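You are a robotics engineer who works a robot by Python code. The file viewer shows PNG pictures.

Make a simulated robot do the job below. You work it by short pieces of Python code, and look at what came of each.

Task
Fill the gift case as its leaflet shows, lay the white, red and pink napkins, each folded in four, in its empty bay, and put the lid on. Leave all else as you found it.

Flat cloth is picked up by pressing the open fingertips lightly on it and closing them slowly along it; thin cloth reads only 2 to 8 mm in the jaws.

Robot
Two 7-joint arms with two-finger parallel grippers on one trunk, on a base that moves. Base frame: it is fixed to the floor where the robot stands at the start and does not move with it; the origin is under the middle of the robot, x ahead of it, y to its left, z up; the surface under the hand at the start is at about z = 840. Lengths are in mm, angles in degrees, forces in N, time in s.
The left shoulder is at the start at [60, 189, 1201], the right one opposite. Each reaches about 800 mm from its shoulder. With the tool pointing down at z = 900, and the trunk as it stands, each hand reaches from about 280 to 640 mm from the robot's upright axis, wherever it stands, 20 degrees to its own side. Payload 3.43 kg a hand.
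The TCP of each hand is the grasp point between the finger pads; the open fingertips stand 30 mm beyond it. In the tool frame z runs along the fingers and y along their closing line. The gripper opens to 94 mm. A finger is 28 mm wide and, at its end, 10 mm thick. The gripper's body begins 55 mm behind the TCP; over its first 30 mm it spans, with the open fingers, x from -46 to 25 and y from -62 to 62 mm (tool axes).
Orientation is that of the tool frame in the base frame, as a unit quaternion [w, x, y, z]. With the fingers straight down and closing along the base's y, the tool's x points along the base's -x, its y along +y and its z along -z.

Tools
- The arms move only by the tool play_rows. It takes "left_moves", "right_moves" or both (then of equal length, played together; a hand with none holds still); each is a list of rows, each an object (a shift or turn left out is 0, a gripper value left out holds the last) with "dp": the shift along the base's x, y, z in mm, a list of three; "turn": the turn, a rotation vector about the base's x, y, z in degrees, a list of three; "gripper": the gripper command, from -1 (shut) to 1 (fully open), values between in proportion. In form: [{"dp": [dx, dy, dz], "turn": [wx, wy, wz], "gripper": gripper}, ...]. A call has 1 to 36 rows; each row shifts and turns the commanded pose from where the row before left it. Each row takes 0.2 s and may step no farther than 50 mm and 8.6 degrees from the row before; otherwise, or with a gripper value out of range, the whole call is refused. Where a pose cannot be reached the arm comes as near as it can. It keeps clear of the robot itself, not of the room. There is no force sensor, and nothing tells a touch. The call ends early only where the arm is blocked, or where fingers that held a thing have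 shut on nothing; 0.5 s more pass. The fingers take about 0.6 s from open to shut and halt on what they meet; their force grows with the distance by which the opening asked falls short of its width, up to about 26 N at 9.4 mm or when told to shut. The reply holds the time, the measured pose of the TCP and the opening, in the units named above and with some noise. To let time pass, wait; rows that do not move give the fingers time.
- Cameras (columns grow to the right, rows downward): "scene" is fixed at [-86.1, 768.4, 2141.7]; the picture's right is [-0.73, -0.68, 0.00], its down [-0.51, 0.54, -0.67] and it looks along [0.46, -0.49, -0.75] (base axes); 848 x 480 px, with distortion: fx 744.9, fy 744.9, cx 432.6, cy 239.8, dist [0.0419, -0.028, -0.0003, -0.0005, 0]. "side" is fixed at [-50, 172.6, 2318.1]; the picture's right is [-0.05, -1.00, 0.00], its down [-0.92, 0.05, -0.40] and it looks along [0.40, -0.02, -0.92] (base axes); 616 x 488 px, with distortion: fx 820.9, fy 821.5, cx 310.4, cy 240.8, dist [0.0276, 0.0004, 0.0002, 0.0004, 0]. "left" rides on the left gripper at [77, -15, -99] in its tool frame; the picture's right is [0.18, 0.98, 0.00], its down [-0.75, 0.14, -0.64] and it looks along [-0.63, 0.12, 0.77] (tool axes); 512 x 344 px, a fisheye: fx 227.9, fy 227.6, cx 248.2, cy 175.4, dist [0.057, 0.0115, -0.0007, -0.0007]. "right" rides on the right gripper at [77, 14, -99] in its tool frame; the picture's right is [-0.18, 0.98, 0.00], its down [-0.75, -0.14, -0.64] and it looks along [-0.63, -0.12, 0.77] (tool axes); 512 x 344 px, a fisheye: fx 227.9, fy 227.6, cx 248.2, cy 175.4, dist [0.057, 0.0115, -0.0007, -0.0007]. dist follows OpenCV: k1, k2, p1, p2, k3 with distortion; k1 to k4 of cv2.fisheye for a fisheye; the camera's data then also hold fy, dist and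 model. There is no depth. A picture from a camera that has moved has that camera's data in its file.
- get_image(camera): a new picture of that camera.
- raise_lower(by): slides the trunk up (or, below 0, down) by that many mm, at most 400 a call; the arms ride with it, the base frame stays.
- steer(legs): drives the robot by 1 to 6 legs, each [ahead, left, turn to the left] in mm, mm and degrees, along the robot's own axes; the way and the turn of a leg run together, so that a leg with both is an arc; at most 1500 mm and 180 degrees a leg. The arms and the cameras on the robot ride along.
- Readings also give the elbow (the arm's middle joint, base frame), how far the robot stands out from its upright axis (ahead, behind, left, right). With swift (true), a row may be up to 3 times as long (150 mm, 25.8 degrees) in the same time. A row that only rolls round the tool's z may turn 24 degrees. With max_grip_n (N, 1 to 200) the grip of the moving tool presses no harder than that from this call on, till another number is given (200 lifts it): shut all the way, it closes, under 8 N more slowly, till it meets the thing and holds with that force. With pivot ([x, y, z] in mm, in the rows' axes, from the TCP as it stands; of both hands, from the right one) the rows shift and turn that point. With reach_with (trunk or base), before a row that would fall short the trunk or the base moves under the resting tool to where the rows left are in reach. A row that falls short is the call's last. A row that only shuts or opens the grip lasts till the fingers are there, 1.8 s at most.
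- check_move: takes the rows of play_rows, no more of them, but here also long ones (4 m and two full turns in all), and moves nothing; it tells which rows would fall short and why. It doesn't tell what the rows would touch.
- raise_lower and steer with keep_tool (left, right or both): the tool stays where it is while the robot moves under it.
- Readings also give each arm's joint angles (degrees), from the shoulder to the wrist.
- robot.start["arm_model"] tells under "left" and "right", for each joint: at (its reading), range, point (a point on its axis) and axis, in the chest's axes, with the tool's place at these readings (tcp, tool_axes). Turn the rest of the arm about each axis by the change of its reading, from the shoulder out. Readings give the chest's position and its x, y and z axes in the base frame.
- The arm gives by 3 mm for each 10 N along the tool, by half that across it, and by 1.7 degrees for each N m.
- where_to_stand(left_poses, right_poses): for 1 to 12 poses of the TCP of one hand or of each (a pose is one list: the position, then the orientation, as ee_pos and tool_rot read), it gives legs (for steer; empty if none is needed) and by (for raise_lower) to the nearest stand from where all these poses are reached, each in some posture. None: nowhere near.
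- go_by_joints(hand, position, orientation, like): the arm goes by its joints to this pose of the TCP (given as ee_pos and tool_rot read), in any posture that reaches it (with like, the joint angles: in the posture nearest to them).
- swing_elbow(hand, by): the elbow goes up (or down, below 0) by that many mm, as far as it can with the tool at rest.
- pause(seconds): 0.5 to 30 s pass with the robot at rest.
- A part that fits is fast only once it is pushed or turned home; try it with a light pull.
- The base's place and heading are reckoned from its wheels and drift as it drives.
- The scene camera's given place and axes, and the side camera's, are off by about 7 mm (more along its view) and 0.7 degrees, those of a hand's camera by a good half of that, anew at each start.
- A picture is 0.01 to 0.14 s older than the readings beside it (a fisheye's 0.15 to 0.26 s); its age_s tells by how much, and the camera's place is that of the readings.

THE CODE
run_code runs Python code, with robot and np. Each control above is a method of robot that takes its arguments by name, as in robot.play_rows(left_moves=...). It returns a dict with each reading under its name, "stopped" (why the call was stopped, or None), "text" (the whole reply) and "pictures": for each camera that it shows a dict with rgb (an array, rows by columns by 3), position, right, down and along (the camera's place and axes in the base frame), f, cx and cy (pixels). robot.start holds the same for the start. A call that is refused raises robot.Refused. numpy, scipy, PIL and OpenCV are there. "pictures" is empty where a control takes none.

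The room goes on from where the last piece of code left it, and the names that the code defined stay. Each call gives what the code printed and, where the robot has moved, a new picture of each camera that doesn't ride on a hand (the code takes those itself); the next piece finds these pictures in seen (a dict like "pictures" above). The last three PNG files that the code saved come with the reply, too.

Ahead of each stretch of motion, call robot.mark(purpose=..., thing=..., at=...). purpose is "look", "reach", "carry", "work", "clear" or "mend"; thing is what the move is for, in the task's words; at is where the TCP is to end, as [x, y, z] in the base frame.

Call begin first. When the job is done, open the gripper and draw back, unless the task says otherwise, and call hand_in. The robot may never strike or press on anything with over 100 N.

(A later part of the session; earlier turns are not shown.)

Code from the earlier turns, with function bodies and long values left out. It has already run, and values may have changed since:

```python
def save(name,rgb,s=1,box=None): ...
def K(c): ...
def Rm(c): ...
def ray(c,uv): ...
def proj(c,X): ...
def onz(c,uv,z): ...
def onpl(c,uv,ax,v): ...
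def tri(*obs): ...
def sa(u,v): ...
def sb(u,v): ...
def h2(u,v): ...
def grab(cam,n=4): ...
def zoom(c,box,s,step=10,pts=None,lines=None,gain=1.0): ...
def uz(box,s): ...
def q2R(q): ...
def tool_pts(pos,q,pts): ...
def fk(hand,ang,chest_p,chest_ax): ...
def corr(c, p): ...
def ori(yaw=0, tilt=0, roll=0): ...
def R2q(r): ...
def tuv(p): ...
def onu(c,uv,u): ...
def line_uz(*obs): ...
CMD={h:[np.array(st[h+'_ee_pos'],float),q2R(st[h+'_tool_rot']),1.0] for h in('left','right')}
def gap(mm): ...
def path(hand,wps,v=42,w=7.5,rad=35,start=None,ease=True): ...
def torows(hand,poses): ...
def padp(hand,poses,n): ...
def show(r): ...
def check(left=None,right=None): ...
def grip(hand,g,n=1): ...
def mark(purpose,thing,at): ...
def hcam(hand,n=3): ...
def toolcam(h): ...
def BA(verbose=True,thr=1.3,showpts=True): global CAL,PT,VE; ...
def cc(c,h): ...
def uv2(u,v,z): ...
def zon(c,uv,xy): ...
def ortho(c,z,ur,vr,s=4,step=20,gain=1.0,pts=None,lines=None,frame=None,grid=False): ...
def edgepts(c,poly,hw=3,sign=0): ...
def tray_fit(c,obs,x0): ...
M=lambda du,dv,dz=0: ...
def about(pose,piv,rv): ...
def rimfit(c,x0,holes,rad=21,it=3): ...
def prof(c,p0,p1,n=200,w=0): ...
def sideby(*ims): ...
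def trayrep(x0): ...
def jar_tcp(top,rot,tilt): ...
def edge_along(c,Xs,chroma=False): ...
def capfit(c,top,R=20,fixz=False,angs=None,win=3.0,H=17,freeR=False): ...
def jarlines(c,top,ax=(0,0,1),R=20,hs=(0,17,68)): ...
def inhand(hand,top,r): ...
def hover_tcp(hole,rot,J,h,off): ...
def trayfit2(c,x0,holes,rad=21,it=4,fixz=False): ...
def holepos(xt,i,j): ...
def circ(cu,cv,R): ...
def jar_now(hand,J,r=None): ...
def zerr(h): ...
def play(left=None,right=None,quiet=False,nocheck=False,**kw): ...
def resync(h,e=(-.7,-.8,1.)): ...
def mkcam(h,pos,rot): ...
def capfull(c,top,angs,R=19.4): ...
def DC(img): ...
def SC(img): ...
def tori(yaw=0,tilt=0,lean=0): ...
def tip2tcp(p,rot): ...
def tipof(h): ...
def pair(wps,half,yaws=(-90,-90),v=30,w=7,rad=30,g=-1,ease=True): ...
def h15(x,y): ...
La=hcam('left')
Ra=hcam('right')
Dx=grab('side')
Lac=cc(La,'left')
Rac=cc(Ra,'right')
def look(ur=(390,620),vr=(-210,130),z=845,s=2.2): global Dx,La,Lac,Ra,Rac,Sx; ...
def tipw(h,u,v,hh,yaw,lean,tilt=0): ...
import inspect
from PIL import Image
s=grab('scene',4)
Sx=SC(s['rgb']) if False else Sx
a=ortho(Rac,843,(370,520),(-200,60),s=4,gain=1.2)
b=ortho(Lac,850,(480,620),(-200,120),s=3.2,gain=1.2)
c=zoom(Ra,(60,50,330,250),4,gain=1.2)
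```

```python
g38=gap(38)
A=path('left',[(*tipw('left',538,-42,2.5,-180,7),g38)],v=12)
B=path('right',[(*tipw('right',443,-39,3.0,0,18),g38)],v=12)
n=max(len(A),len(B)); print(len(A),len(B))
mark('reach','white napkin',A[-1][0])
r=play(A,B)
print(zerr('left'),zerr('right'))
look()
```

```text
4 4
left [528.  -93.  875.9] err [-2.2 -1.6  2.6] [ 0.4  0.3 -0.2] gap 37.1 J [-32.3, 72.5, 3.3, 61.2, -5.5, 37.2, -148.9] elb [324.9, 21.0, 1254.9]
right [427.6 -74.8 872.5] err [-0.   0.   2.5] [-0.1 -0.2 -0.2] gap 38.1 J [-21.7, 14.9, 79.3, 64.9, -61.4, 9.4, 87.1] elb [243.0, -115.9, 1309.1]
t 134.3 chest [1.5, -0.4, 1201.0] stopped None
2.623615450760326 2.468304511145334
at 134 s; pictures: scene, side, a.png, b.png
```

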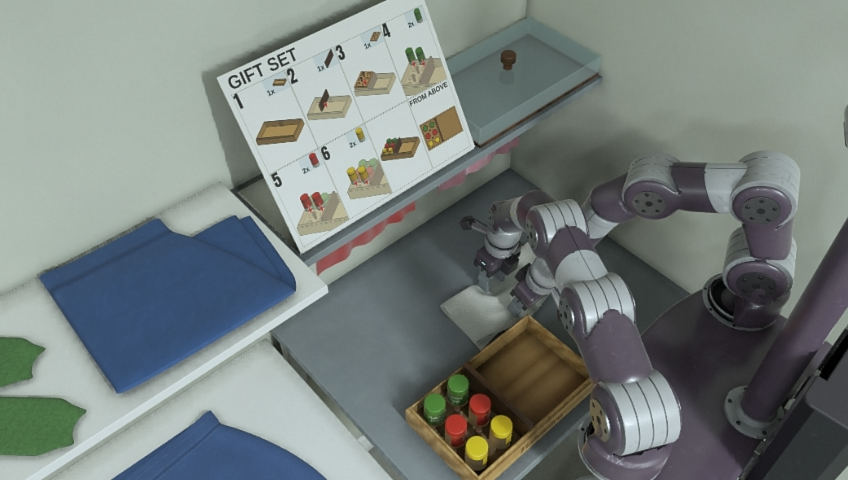

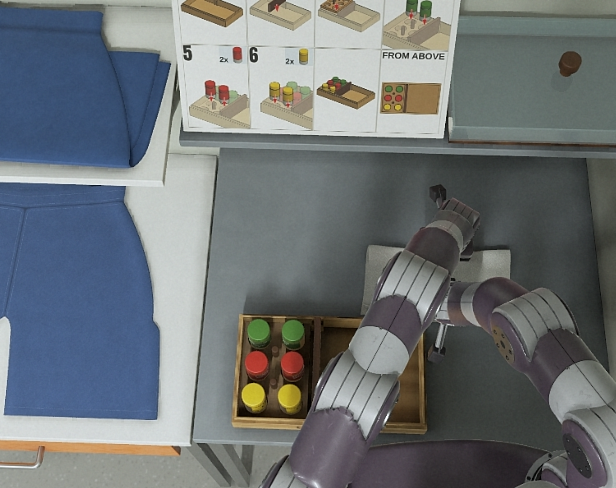

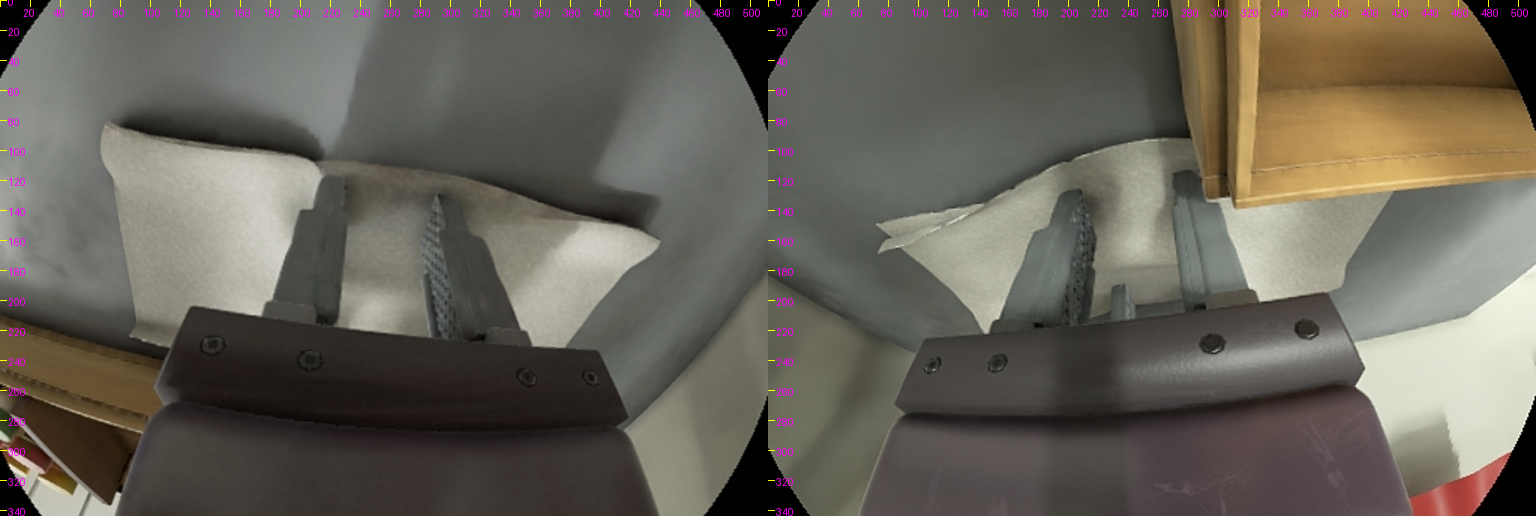

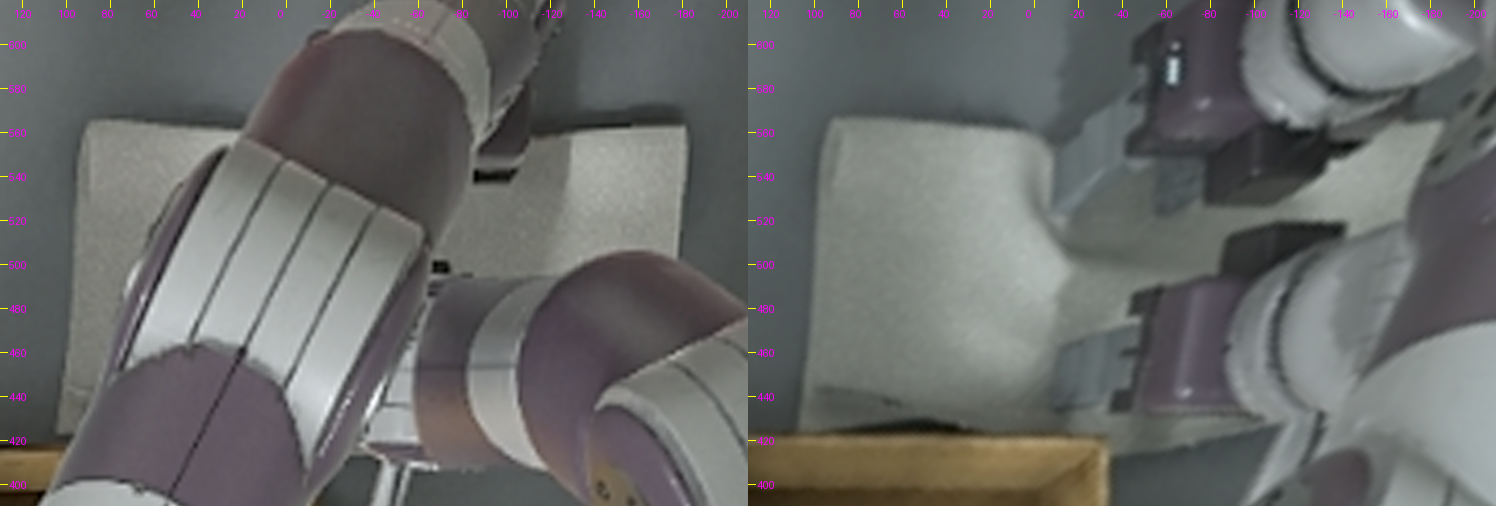

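```python
def closeseq(h,gaps,dz=0.03):
    p,R,_=CMD[h]
    out=[]
    for i,g in enumerate(gaps):
        out.append((p+np.array([0,0,-dz*(i+1)]),R,g))
    return out
gs=[gap(x) for x in (34,34,30,30,26,26,22,22,18,18,14,14)]+[-1,-1,-1]
mark('work','white napkin',CMD['left'][0])
r=play(closeseq('left',gs),closeseq('right',gs))
look()
```

```text
left [528.3 -92.6 876.2] err [-1.9 -1.2  3.4] [ 0.2  0.4 -0.1] gap 2.1 J [-32.2, 72.5, 3.3, 61.1, -5.2, 37.4, -149.2] elb [324.9, 21.0, 1254.9]
right [427.4 -74.4 872.5] err [-0.2  0.4  2.9] [ 0.2  0.  -0.2] gap 4.3 J [-21.7, 15.0, 78.9, 65.3, -61.2, 9.1, 86.9] elb [243.0, -115.9, 1309.1]
t 171.0 chest [1.7, -0.4, 1200.9] stopped None
at 171 s; pictures: scene, side, a.png, b.png
```

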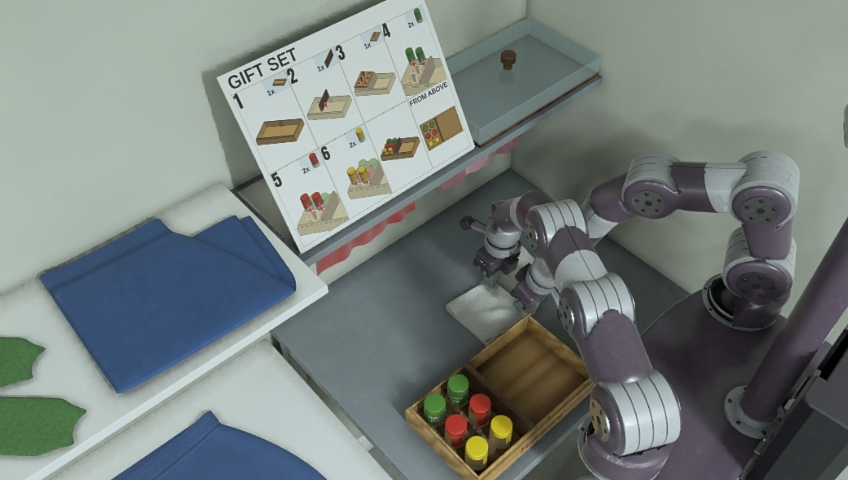

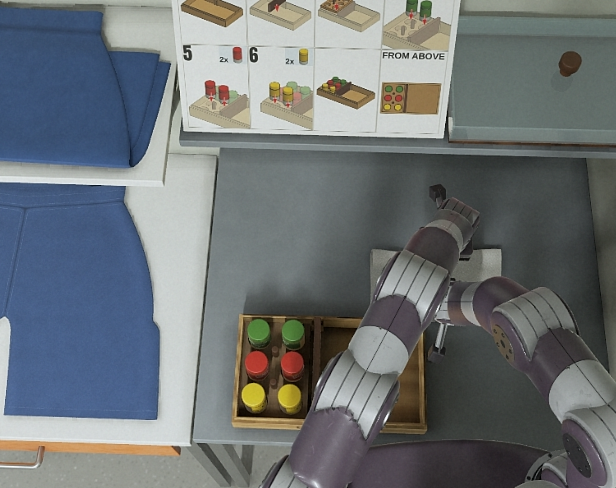

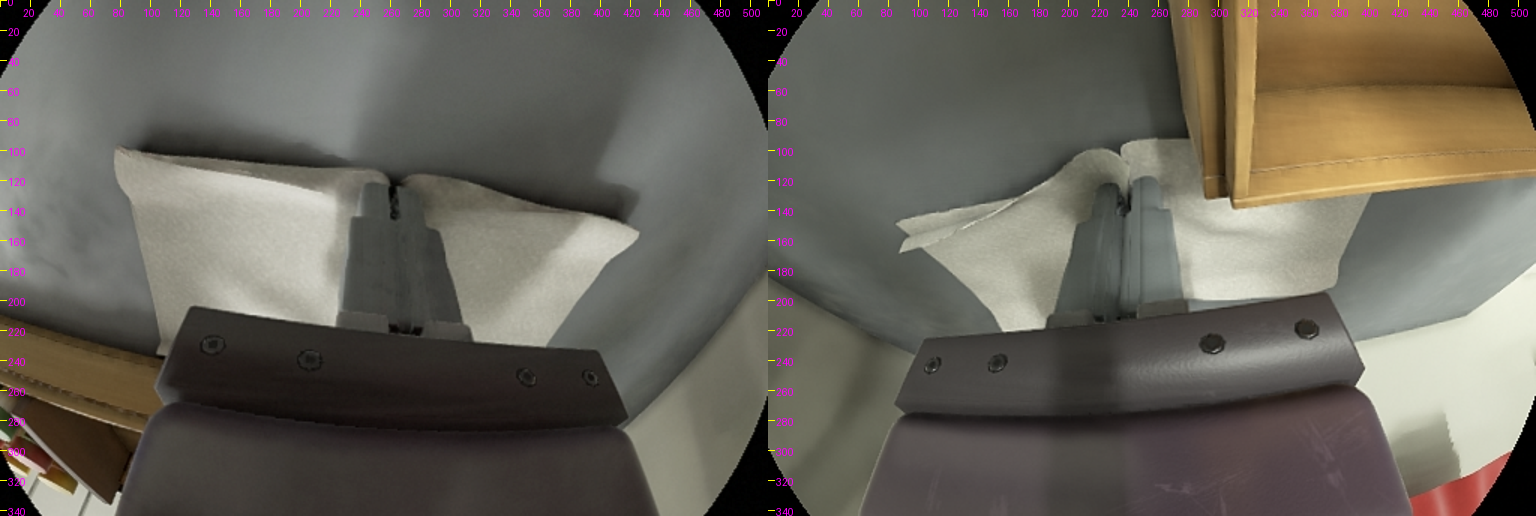

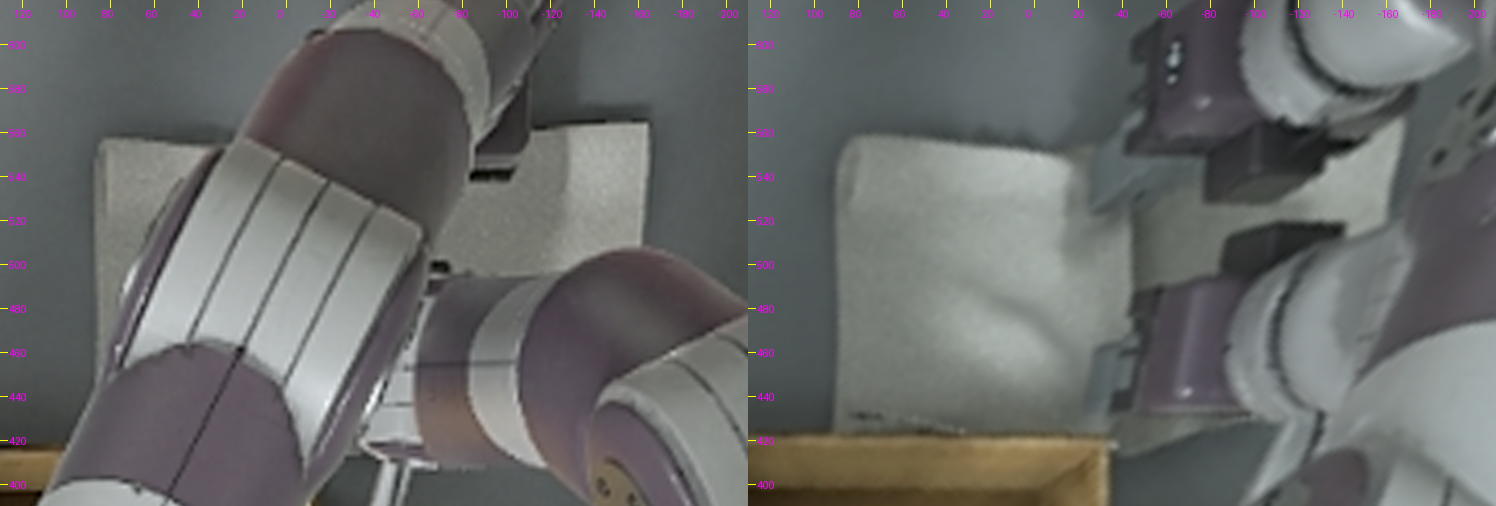

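```python
a=zoom(La,(200,90,330,200),6,gain=1.5); b=zoom(Ra,(170,70,300,180),6,gain=1.4)
sideby([a,b]).save('a.png') if False else None
W=Image.new('RGB',(a.width+b.width,a.height)); W.paste(a,(0,0)); W.paste(b,(a.width,0)); W.save('a.png')
zoom(Sx,(435,255,560,360),8,gain=1.3).save('b.png')
```

```text
at 171 s; pictures: a.png, b.png
```

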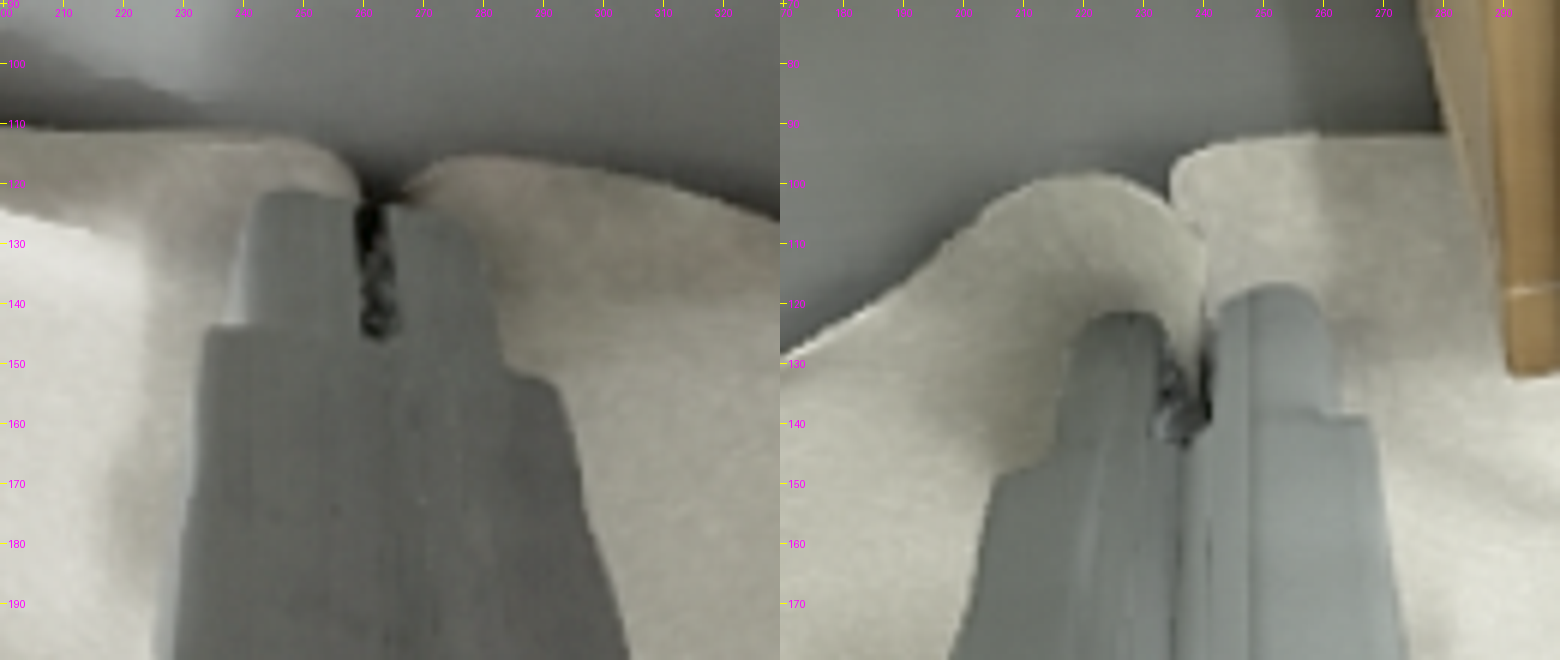

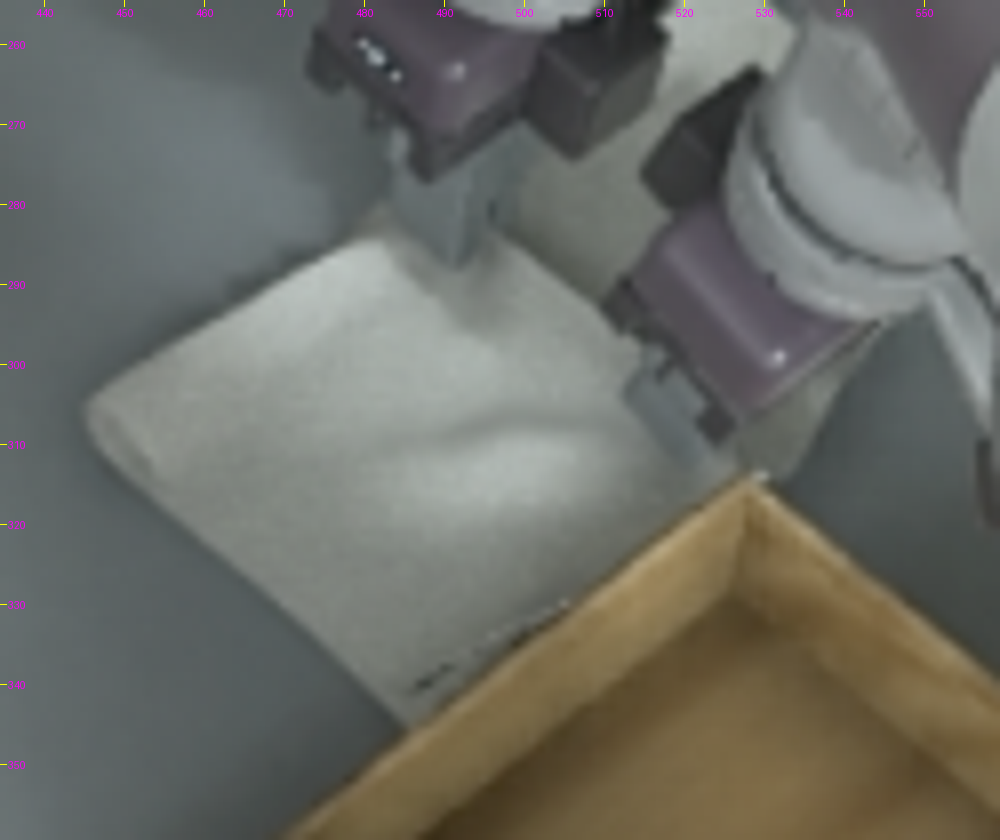

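```python
from scipy.spatial.transform import Rotation as Rot_
print(type(CMD['left'][1]))
Uv=uv2(1,0,0)-uv2(0,0,0); Vv=uv2(0,1,0)-uv2(0,0,0); Zv=np.array([0,0,1.])
def pp(cu,cv,h,th,aL,aR,lean=0,half=47.5):
    out=[]
    for hd,sg,yaw,a in (('left',1,-180,aL),('right',-1,0,aR)):
        u=cu+sg*half*np.cos(np.radians(th)); v=cv+sg*half*np.sin(np.radians(th))
        p0,R0=tipw(hd,u,v,h,yaw,0)
        tip=p0+30*R0.apply([0,0,1])
        R=Rot_.from_rotvec(-Vv*np.radians(lean))*Rot_.from_rotvec(Zv*np.radians(th))*tori(yaw,0,a)
        out.append((tip-30*R.apply([0,0,1]),R))
    return out
o=pp(490.5,-40.5,3,0,7,18)
print(o[0][0]-CMD['left'][0],o[1][0]-CMD['right'][0],np.degrees((o[0][1]*CMD['left'][1].inv()).magnitude()),np.degrees((o[1][1]*CMD['right'][1].inv()).magnitude()))
print(pp(300,90,10,90,0,0,20)[0][1].apply([0,0,1]))
from scipy.interpolate import PchipInterpolator
def ppath(wps,step=20,wstep=6.5,g=-1,fun=None):
    fun=fun or pp
    W=np.array(wps,float)
    # param by max of tcp distance and angle
    s=[0]
    for a,b in zip(W[:-1],W[1:]):
        pa,pb=fun(*a),fun(*b)
        d=max(max(np.linalg.norm(pa[k][0]-pb[k][0])/step,np.degrees((pa[k][1]*pb[k][1].inv()).magnitude())/wstep) for k in (0,1))
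        s.append(s[-1]+d)
    s=np.array(s); I=PchipInterpolator(s,W,axis=0)
    n=int(np.ceil(s[-1]*1.12))+1
    t=np.linspace(0,1,n+1)[1:]
    e=min(0.25,1.5/n)
    def ease(x):
        vm=1/(1-e)
        return np.where(x<e,vm*x*x/(2*e),np.where(x>1-e,1-vm*(1-x)**2/(2*e),vm*(x-e/2)))
    P=[fun(*I(x*s[-1])) for x in ease(t)]
    return [(p[0][0],p[0][1],g) for p in P],[(p[1][0],p[1][1],g) for p in P]
w1=[(490.5,-40.5,3,0,7,18,0),(490,-40.5,90,0,8,18,0),(478,-38,145,4,10,20,0)]
A,B=ppath(w1); print(len(A)); print(check(A,B))
```

```text
<class 'scipy.spatial.transform._rotation.Rotation'>
[0.1 1.5 1. ] [-0.1 -1.5  0.5] 0.0 6.21202086223343e-18
[ 0.3 -0.  -0.9]
10
every row is in reach
at 171 s; pictures: scene, side
```

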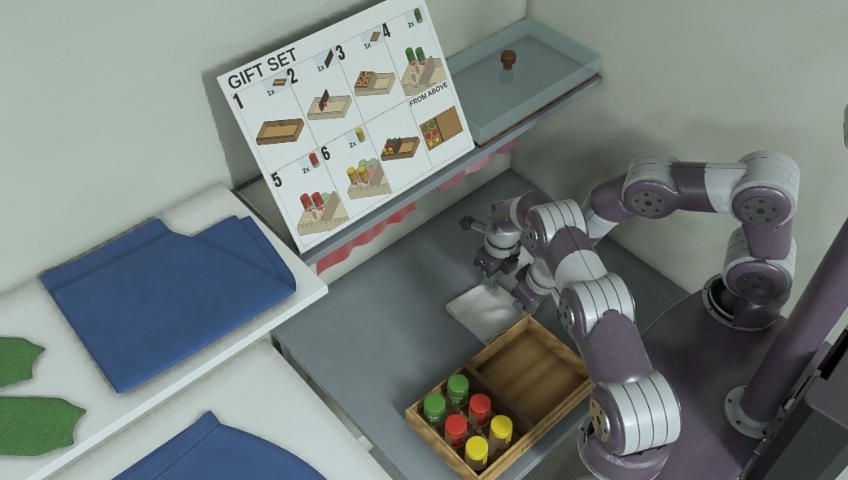

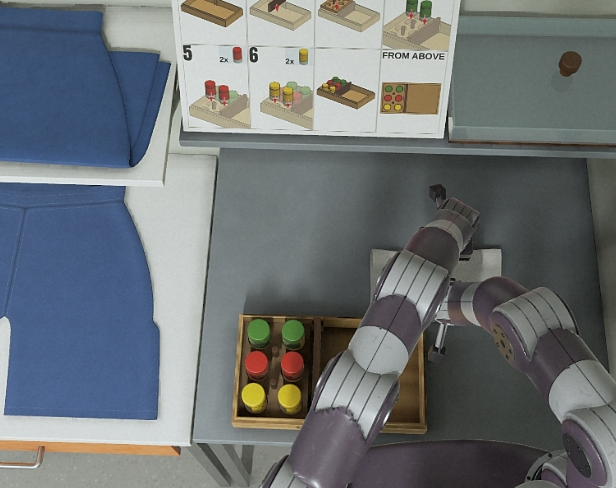

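```python
w1=[(490.5,-40.5,2.3,-1.8,7,18,0),(490,-40.5,90,-1.8,8,18,0),(478,-38,145,4,10,20,0)]
w2=[(440,-15,190,40,6,17,2),(370,55,200,85,0,13,2)]
wA=[(290,88,195,90,-2,12,0),(245,90,140,90,-2,12,-5),(270,90,100,90,-2,12,-12),(355,90,22,90,-2,12,-25)]
wB=[(360,88,190,90,-2,12,2),(370,90,140,90,-2,12,5),(345,90,100,90,-2,12,10),(260,90,22,90,-2,12,20)]
for nm,w in (('A',wA),('B',wB)):
    A,B=ppath(w1+w2+w,step=40,wstep=8); print(nm,len(A)); print(check(A,B))
```

```text
A 26
every row is in reach
B 24
left hand would fall short: row 24 (row 24: the arm would meet the robot's body; short by 8.0 mm and 1.0 degrees; the last pose is in reach with the trunk moved by -50.0 mm; with reach_with the robot looks for a place from which the rows are in reach)
right hand would fall short: row 23, 24 (row 23: the arm would meet the robot's body; short by 4.0 mm and 0.0 degrees; the last pose is in reach with the trunk moved by -100.0 mm; with reach_with the robot looks for a place from which the rows are in reach)
at 171 s; pictures: scene, side
```

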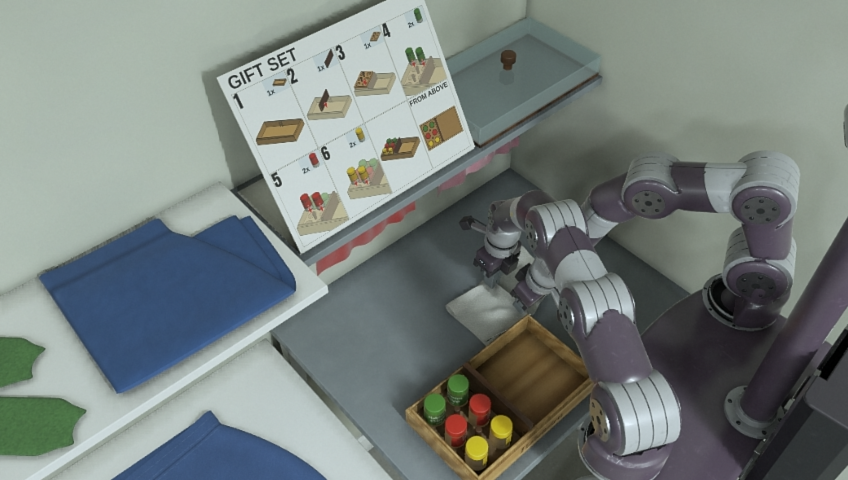

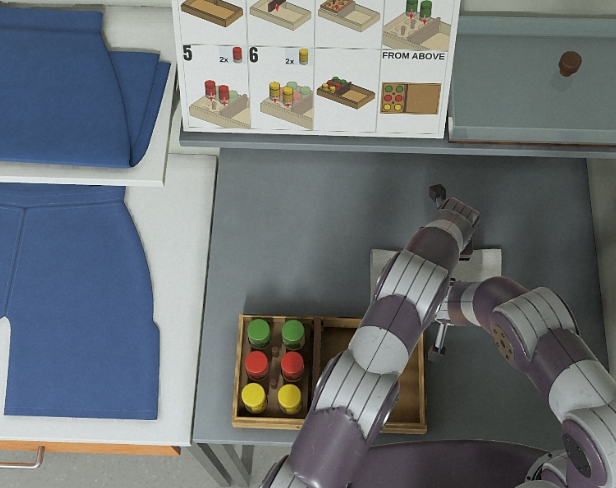

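```python
A,B=ppath(w1,step=18)
mark('work','white napkin',A[-1][0])
r=play(A,B)
look()
zoom(Sx,(420,170,600,370),5,gain=1.3).save('c.png')
```

```text
left [ 515.5  -84.7 1017.3] err [-1.2 -1.6  1.8] [ 0.3  0.6 -0.2] gap 2.1 J [-33.0, 49.2, 6.3, 74.3, -7.6, 42.3, -143.2] elb [287.0, 40.9, 1368.1]
right [ 414.   -77.3 1013.1] err [-0.1 -0.7  1.4] [-0. -0.  0.] gap 4.2 J [-22.0, 3.6, 47.1, 103.4, -47.2, 10.7, 68.7] elb [204.0, -130.9, 1435.0]
t 174.1 chest [2.1, -0.7, 1202.4] stopped None
at 175 s; pictures: scene, side, a.png, b.png, c.png
```

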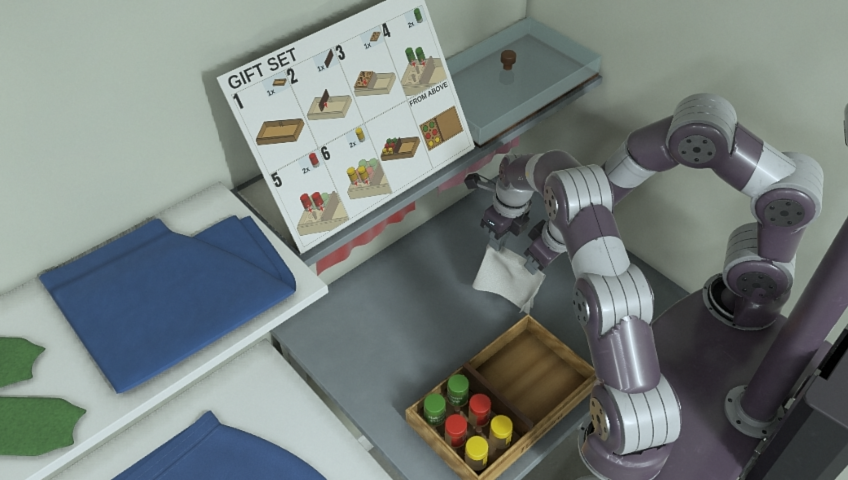

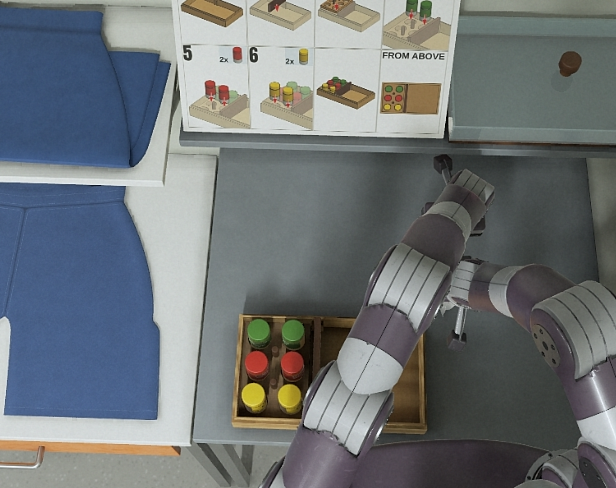

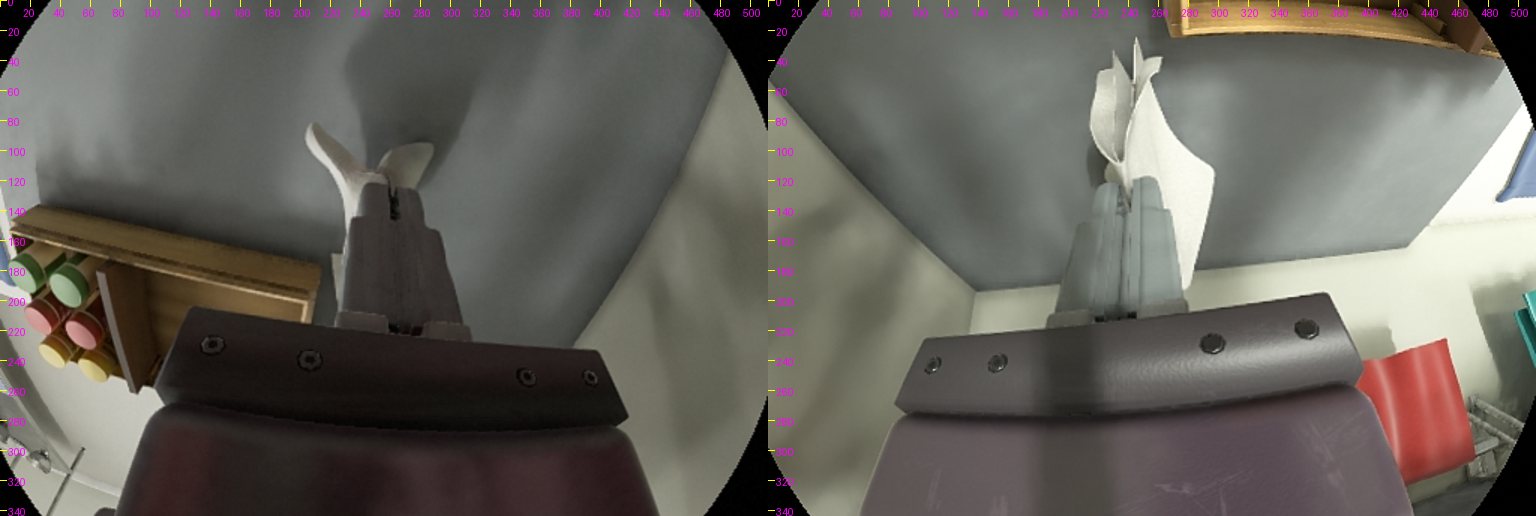

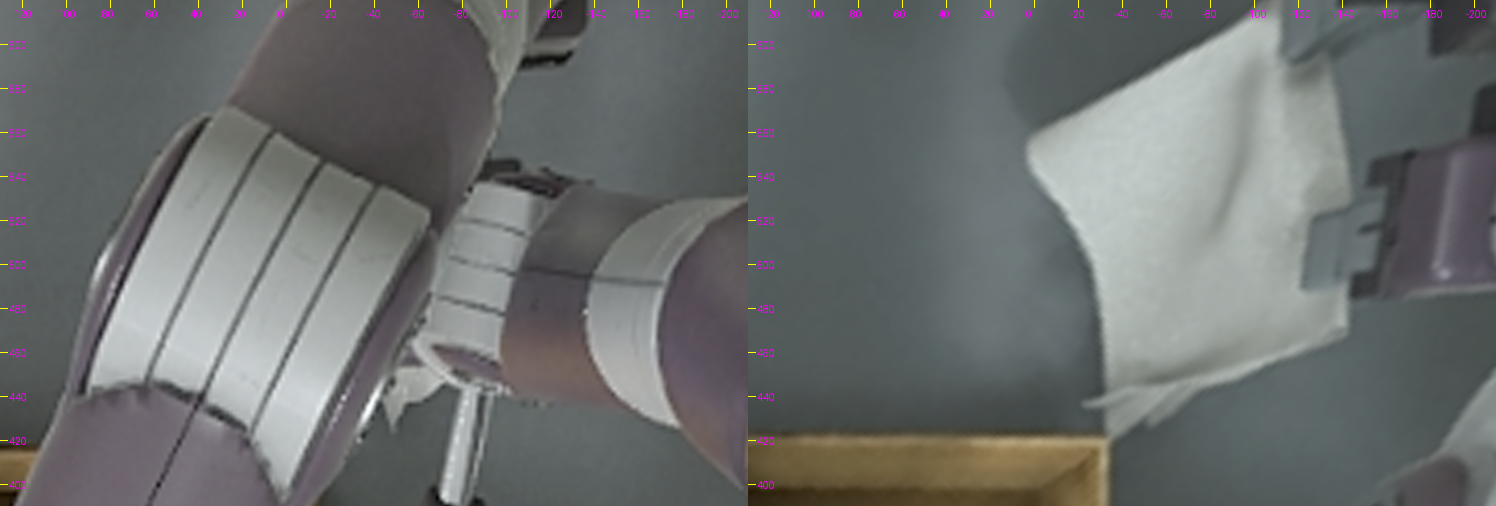

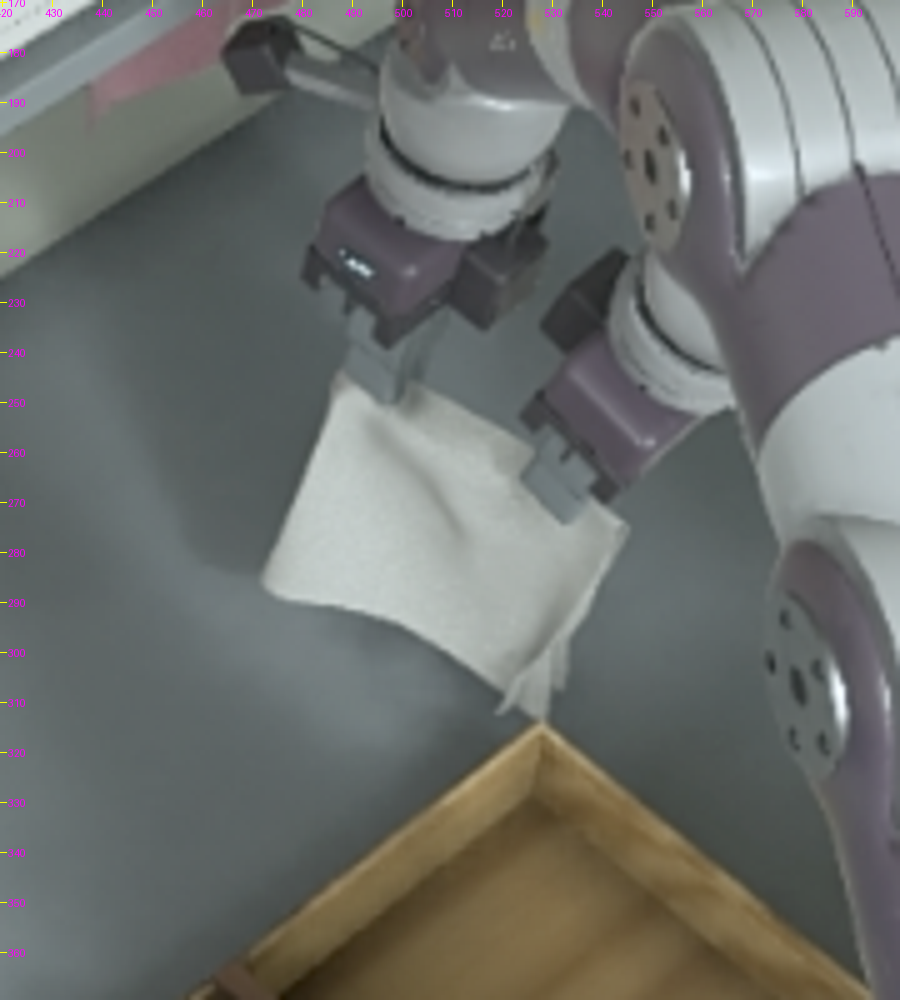

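```python
w=[w1[-1],(440,-15,190,40,6,17,2),(370,55,200,82,1,13,2),(290,97,192,90,-1,12,0),(272,97,165,90,-1,12,-2)]
A,B=ppath(w,step=24,wstep=6)
mark('carry','white napkin',A[-1][0])
r=play(A,B)
look(ur=(190,430),vr=(-40,230),z=850,s=2.6)
zoom(Sx,(460,250,660,450),5,gain=1.3).save('c.png')
```

```text
left [ 286.6  117.8 1037.6] err [-0.7 -1.2  1.6] [-0.3  0.3 -0.1] gap 2.1 J [-16.1, 4.8, 23.0, 132.1, 4.4, 22.2, -83.3] elb [172.9, 155.9, 1485.0]
right [ 275.    22.  1034.1] err [-0.2  0.1  1.3] [ 0.1 -0.1 -0.2] gap 4.2 J [-37.6, -3.1, 43.1, 113.0, 27.6, 22.3, -71.9] elb [155.2, -116.2, 1460.0]
t 180.7 chest [1.1, 0.4, 1202.1] stopped None
at 181 s; pictures: scene, side, a.png, b.png, c.png
```

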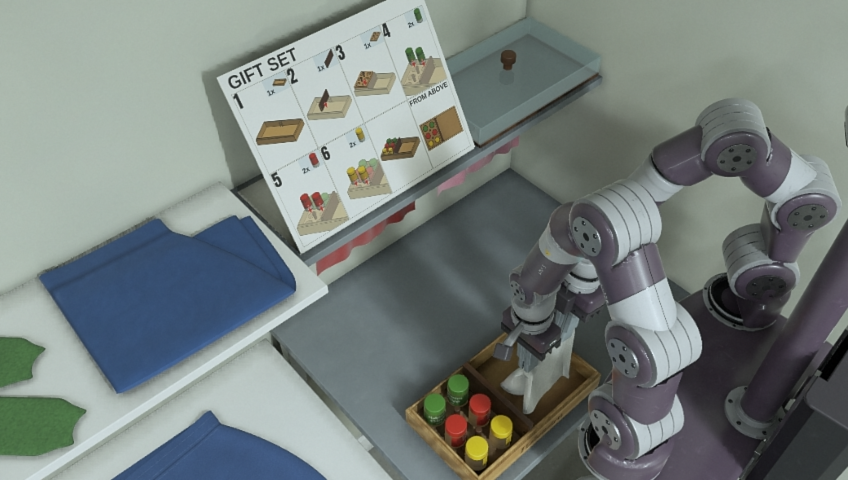

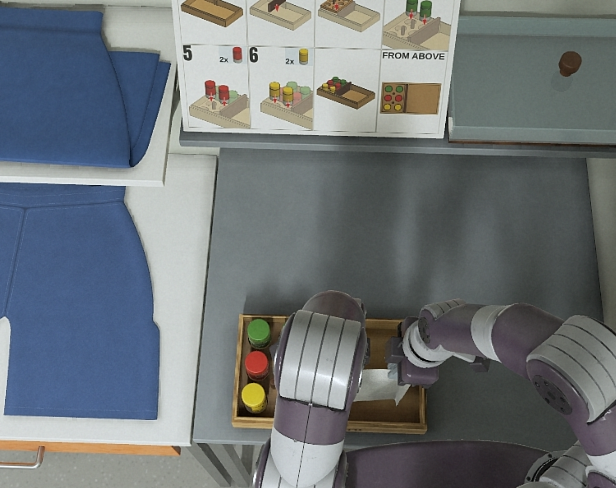

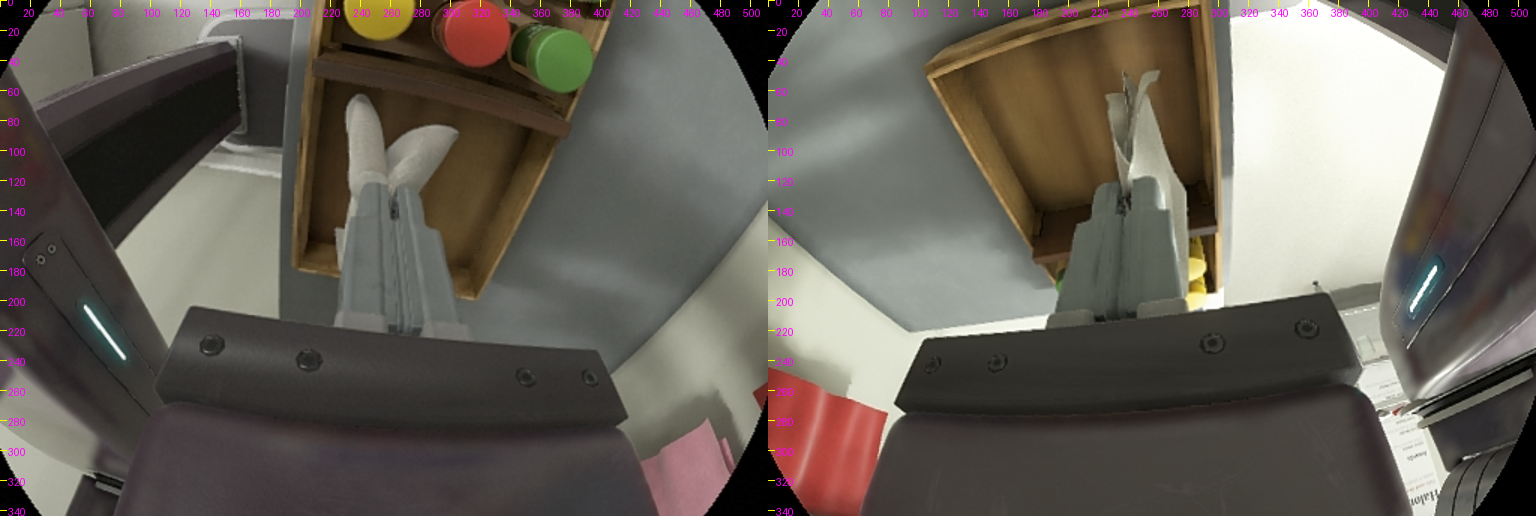

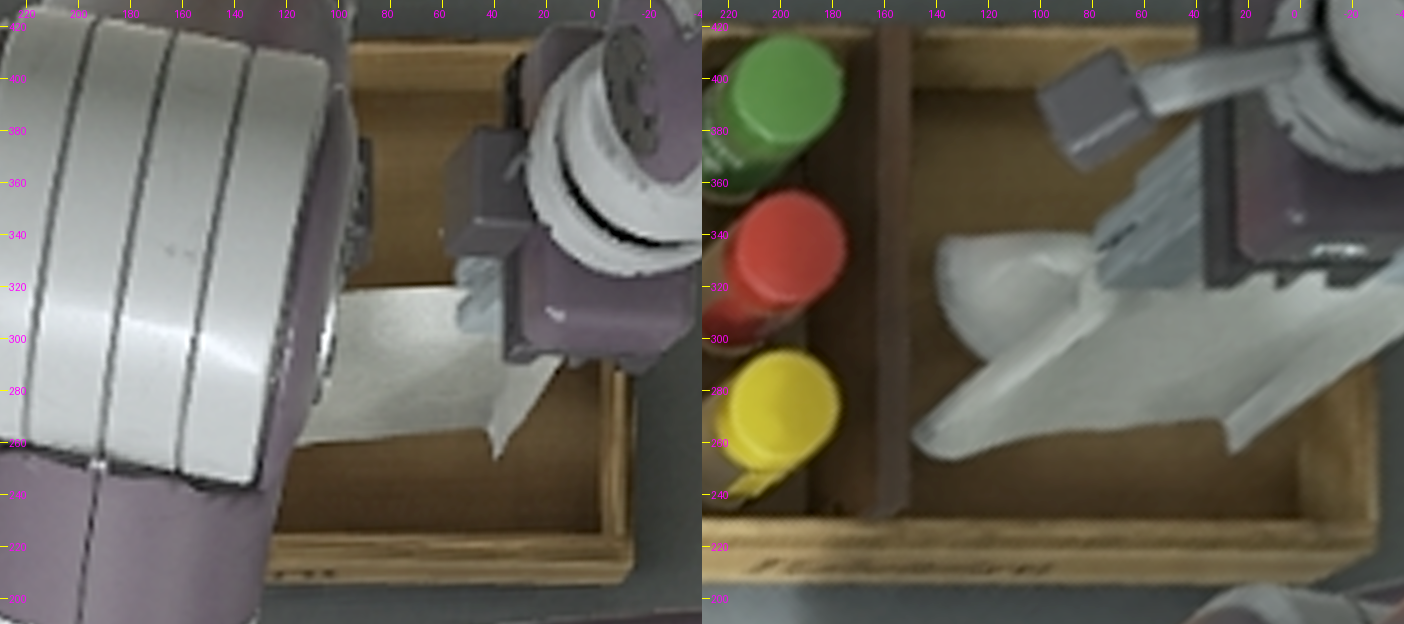

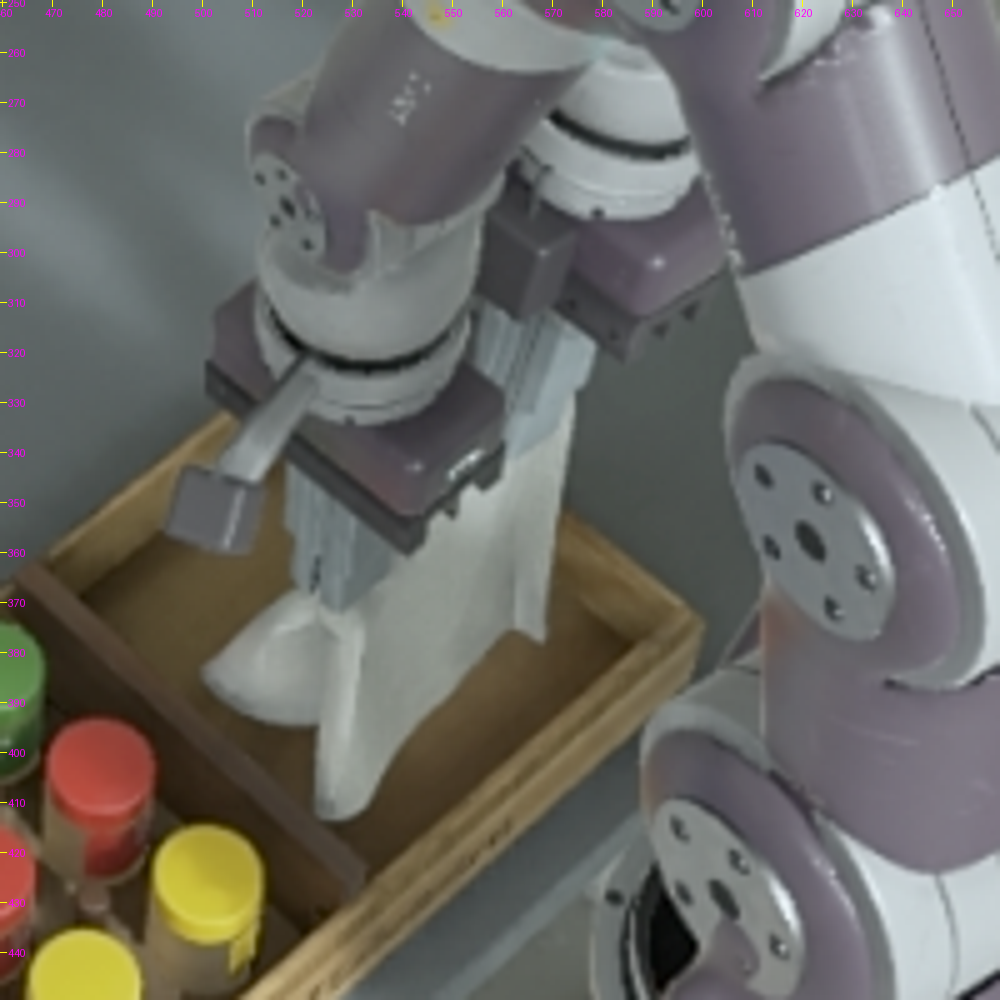

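```python
zoom(La,(200,40,340,160),6,gain=1.5).save('a.png')
zoom(Ra,(200,30,310,150),6,gain=1.5).save('b.png')
def T3(*a):
    r=tri(*a)
    return r
print(T3((Lac,(305,88)),(Sx,(500.5,385))))
print(T3((Lac,(238,64)),(Sx,(524,413))))
for nm,a in (('far',((Lac,(305,88)),(Sx,(500.5,385)))),('near',((Lac,(238,64)),(Sx,(524,413)))),('rnear',((Rac,(260,47)),(Sx,(568.5,378))))):
    r=tri(*a); p=r[0] if isinstance(r,tuple) else r
    print(nm,tuv(p),r[1:] if isinstance(r,tuple) else '')
```

```text
(array([355.7,  96.1, 812.2]), array([0.6, 0.6]))
(array([263.6, 136.2, 867.3]), array([4.2, 4.2]))
far [345.3 128.5 812.2] (array([0.6, 0.6]),)
near [249.9 160.  867.3] (array([4.2, 4.2]),)
rnear [245.   46.6 873.4] (array([0.1, 0.1]),)
at 181 s; pictures: a.png, b.png
```

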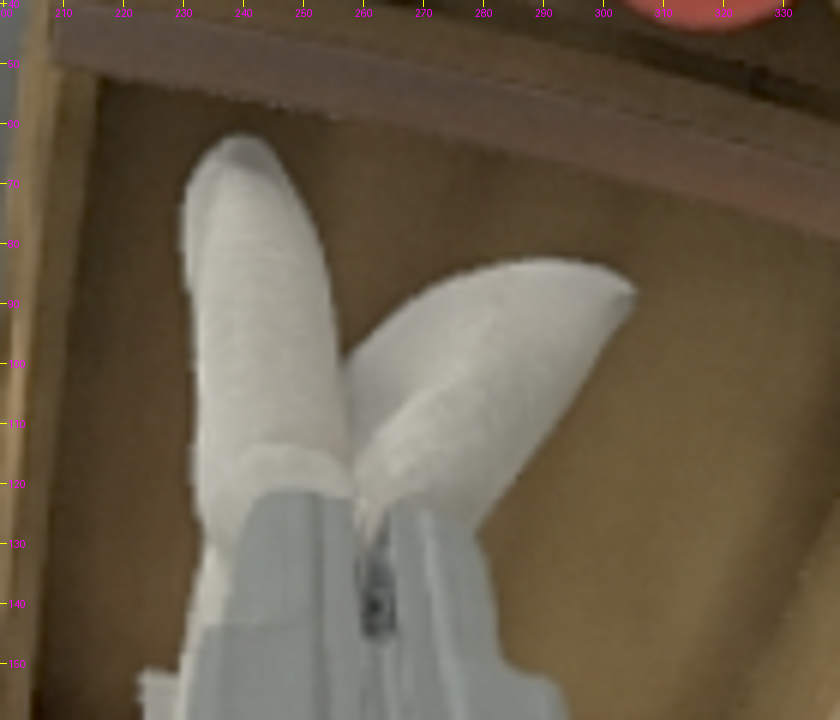

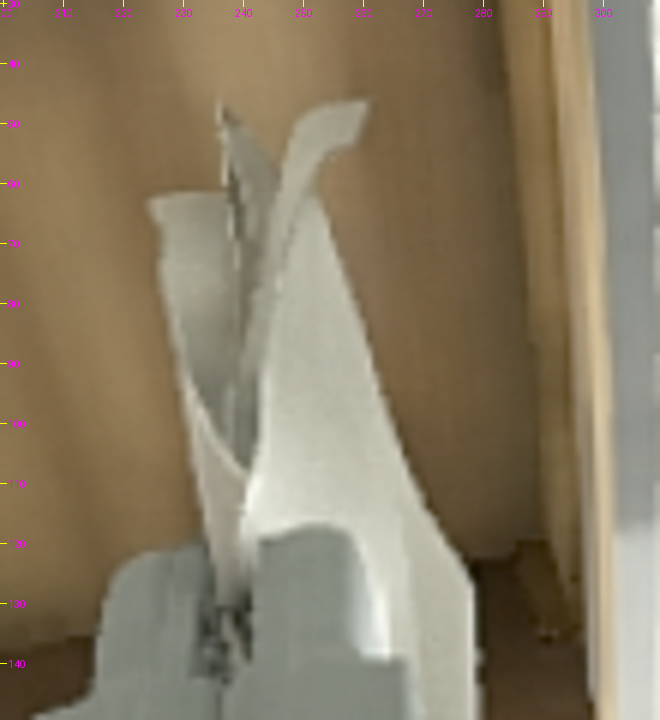

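```python
for z in (875,885,895):
    print(z,'far',tuv(onz(Lac,(305,88),z)),tuv(onz(Sx,(500.5,385),z)),'near',tuv(onz(Lac,(238,64),z)),tuv(onz(Sx,(524,413),z)))
    print('   r',[tuv(onz(Rac,q,z)).round(0) for q in ((260,47),(236,46),(224,63),(251,62))])
print(tuv(tipof('left')),tuv(tipof('right')))
```

```text
875 far [328.8 146.9 875. ] [321.1 158.  875. ] near [248.1 158.1 875. ] [249.3 167.5 875. ]
   r [array([245.,  46., 875.]), array([270.,  40., 875.]), array([287.,  56., 875.]), array([258.,  61., 875.])]
885 far [326.1 149.8 885. ] [317.3 162.7 885. ] near [248.5 160.6 885. ] [246.1 172.1 885. ]
   r [array([246.,  42., 885.]), array([269.,  36., 885.]), array([285.,  52., 885.]), array([258.,  57., 885.])]
895 far [323.3 152.7 895. ] [313.6 167.5 895. ] near [248.9 163.  895. ] [242.8 176.8 895. ]
   r [array([246.,  38., 895.]), array([269.,  32., 895.]), array([284.,  47., 895.]), array([258.,  52., 895.])]
[ 274.   144.5 1006. ] [ 271.    53.5 1003.5]
at 181 s; pictures: none, as the robot has not moved
```

```python
w=[(272,97,165,90,-1,12,-2),(256,94,150,90,-1,12,-13),(247,92,136,90,-1,12,-22)]
A,B=ppath(w,step=15,wstep=4.5)
print(check(A,B))
mark('carry','white napkin',A[-1][0])
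r=play(A,B)
look(ur=(190,430),vr=(-40,230),z=850,s=2.6)
zoom(Sx,(460,280,640,450),5,gain=1.3).save('c.png')
```

```text
every row is in reach
left [ 271.1  114.1 1007. ] err [-1.  -1.3  2.2] [-0.4  0.3 -0.1] gap 2.1 J [-15.1, 19.7, 22.5, 120.9, 7.9, 38.9, -87.3] elb [240.2, 140.0, 1446.1]
right [ 259.8   18.  1003.3] err [ 0.  -0.3  1.6] [ 0.3  0.1 -0.3] gap 4.0 J [-30.1, 8.5, 45.7, 102.5, 36.6, 40.4, -83.7] elb [209.0, -101.9, 1423.8]
t 182.4 chest [1.5, 0.4, 1202.1] stopped None
at 182 s; pictures: scene, side, a.png, b.png, c.png
```

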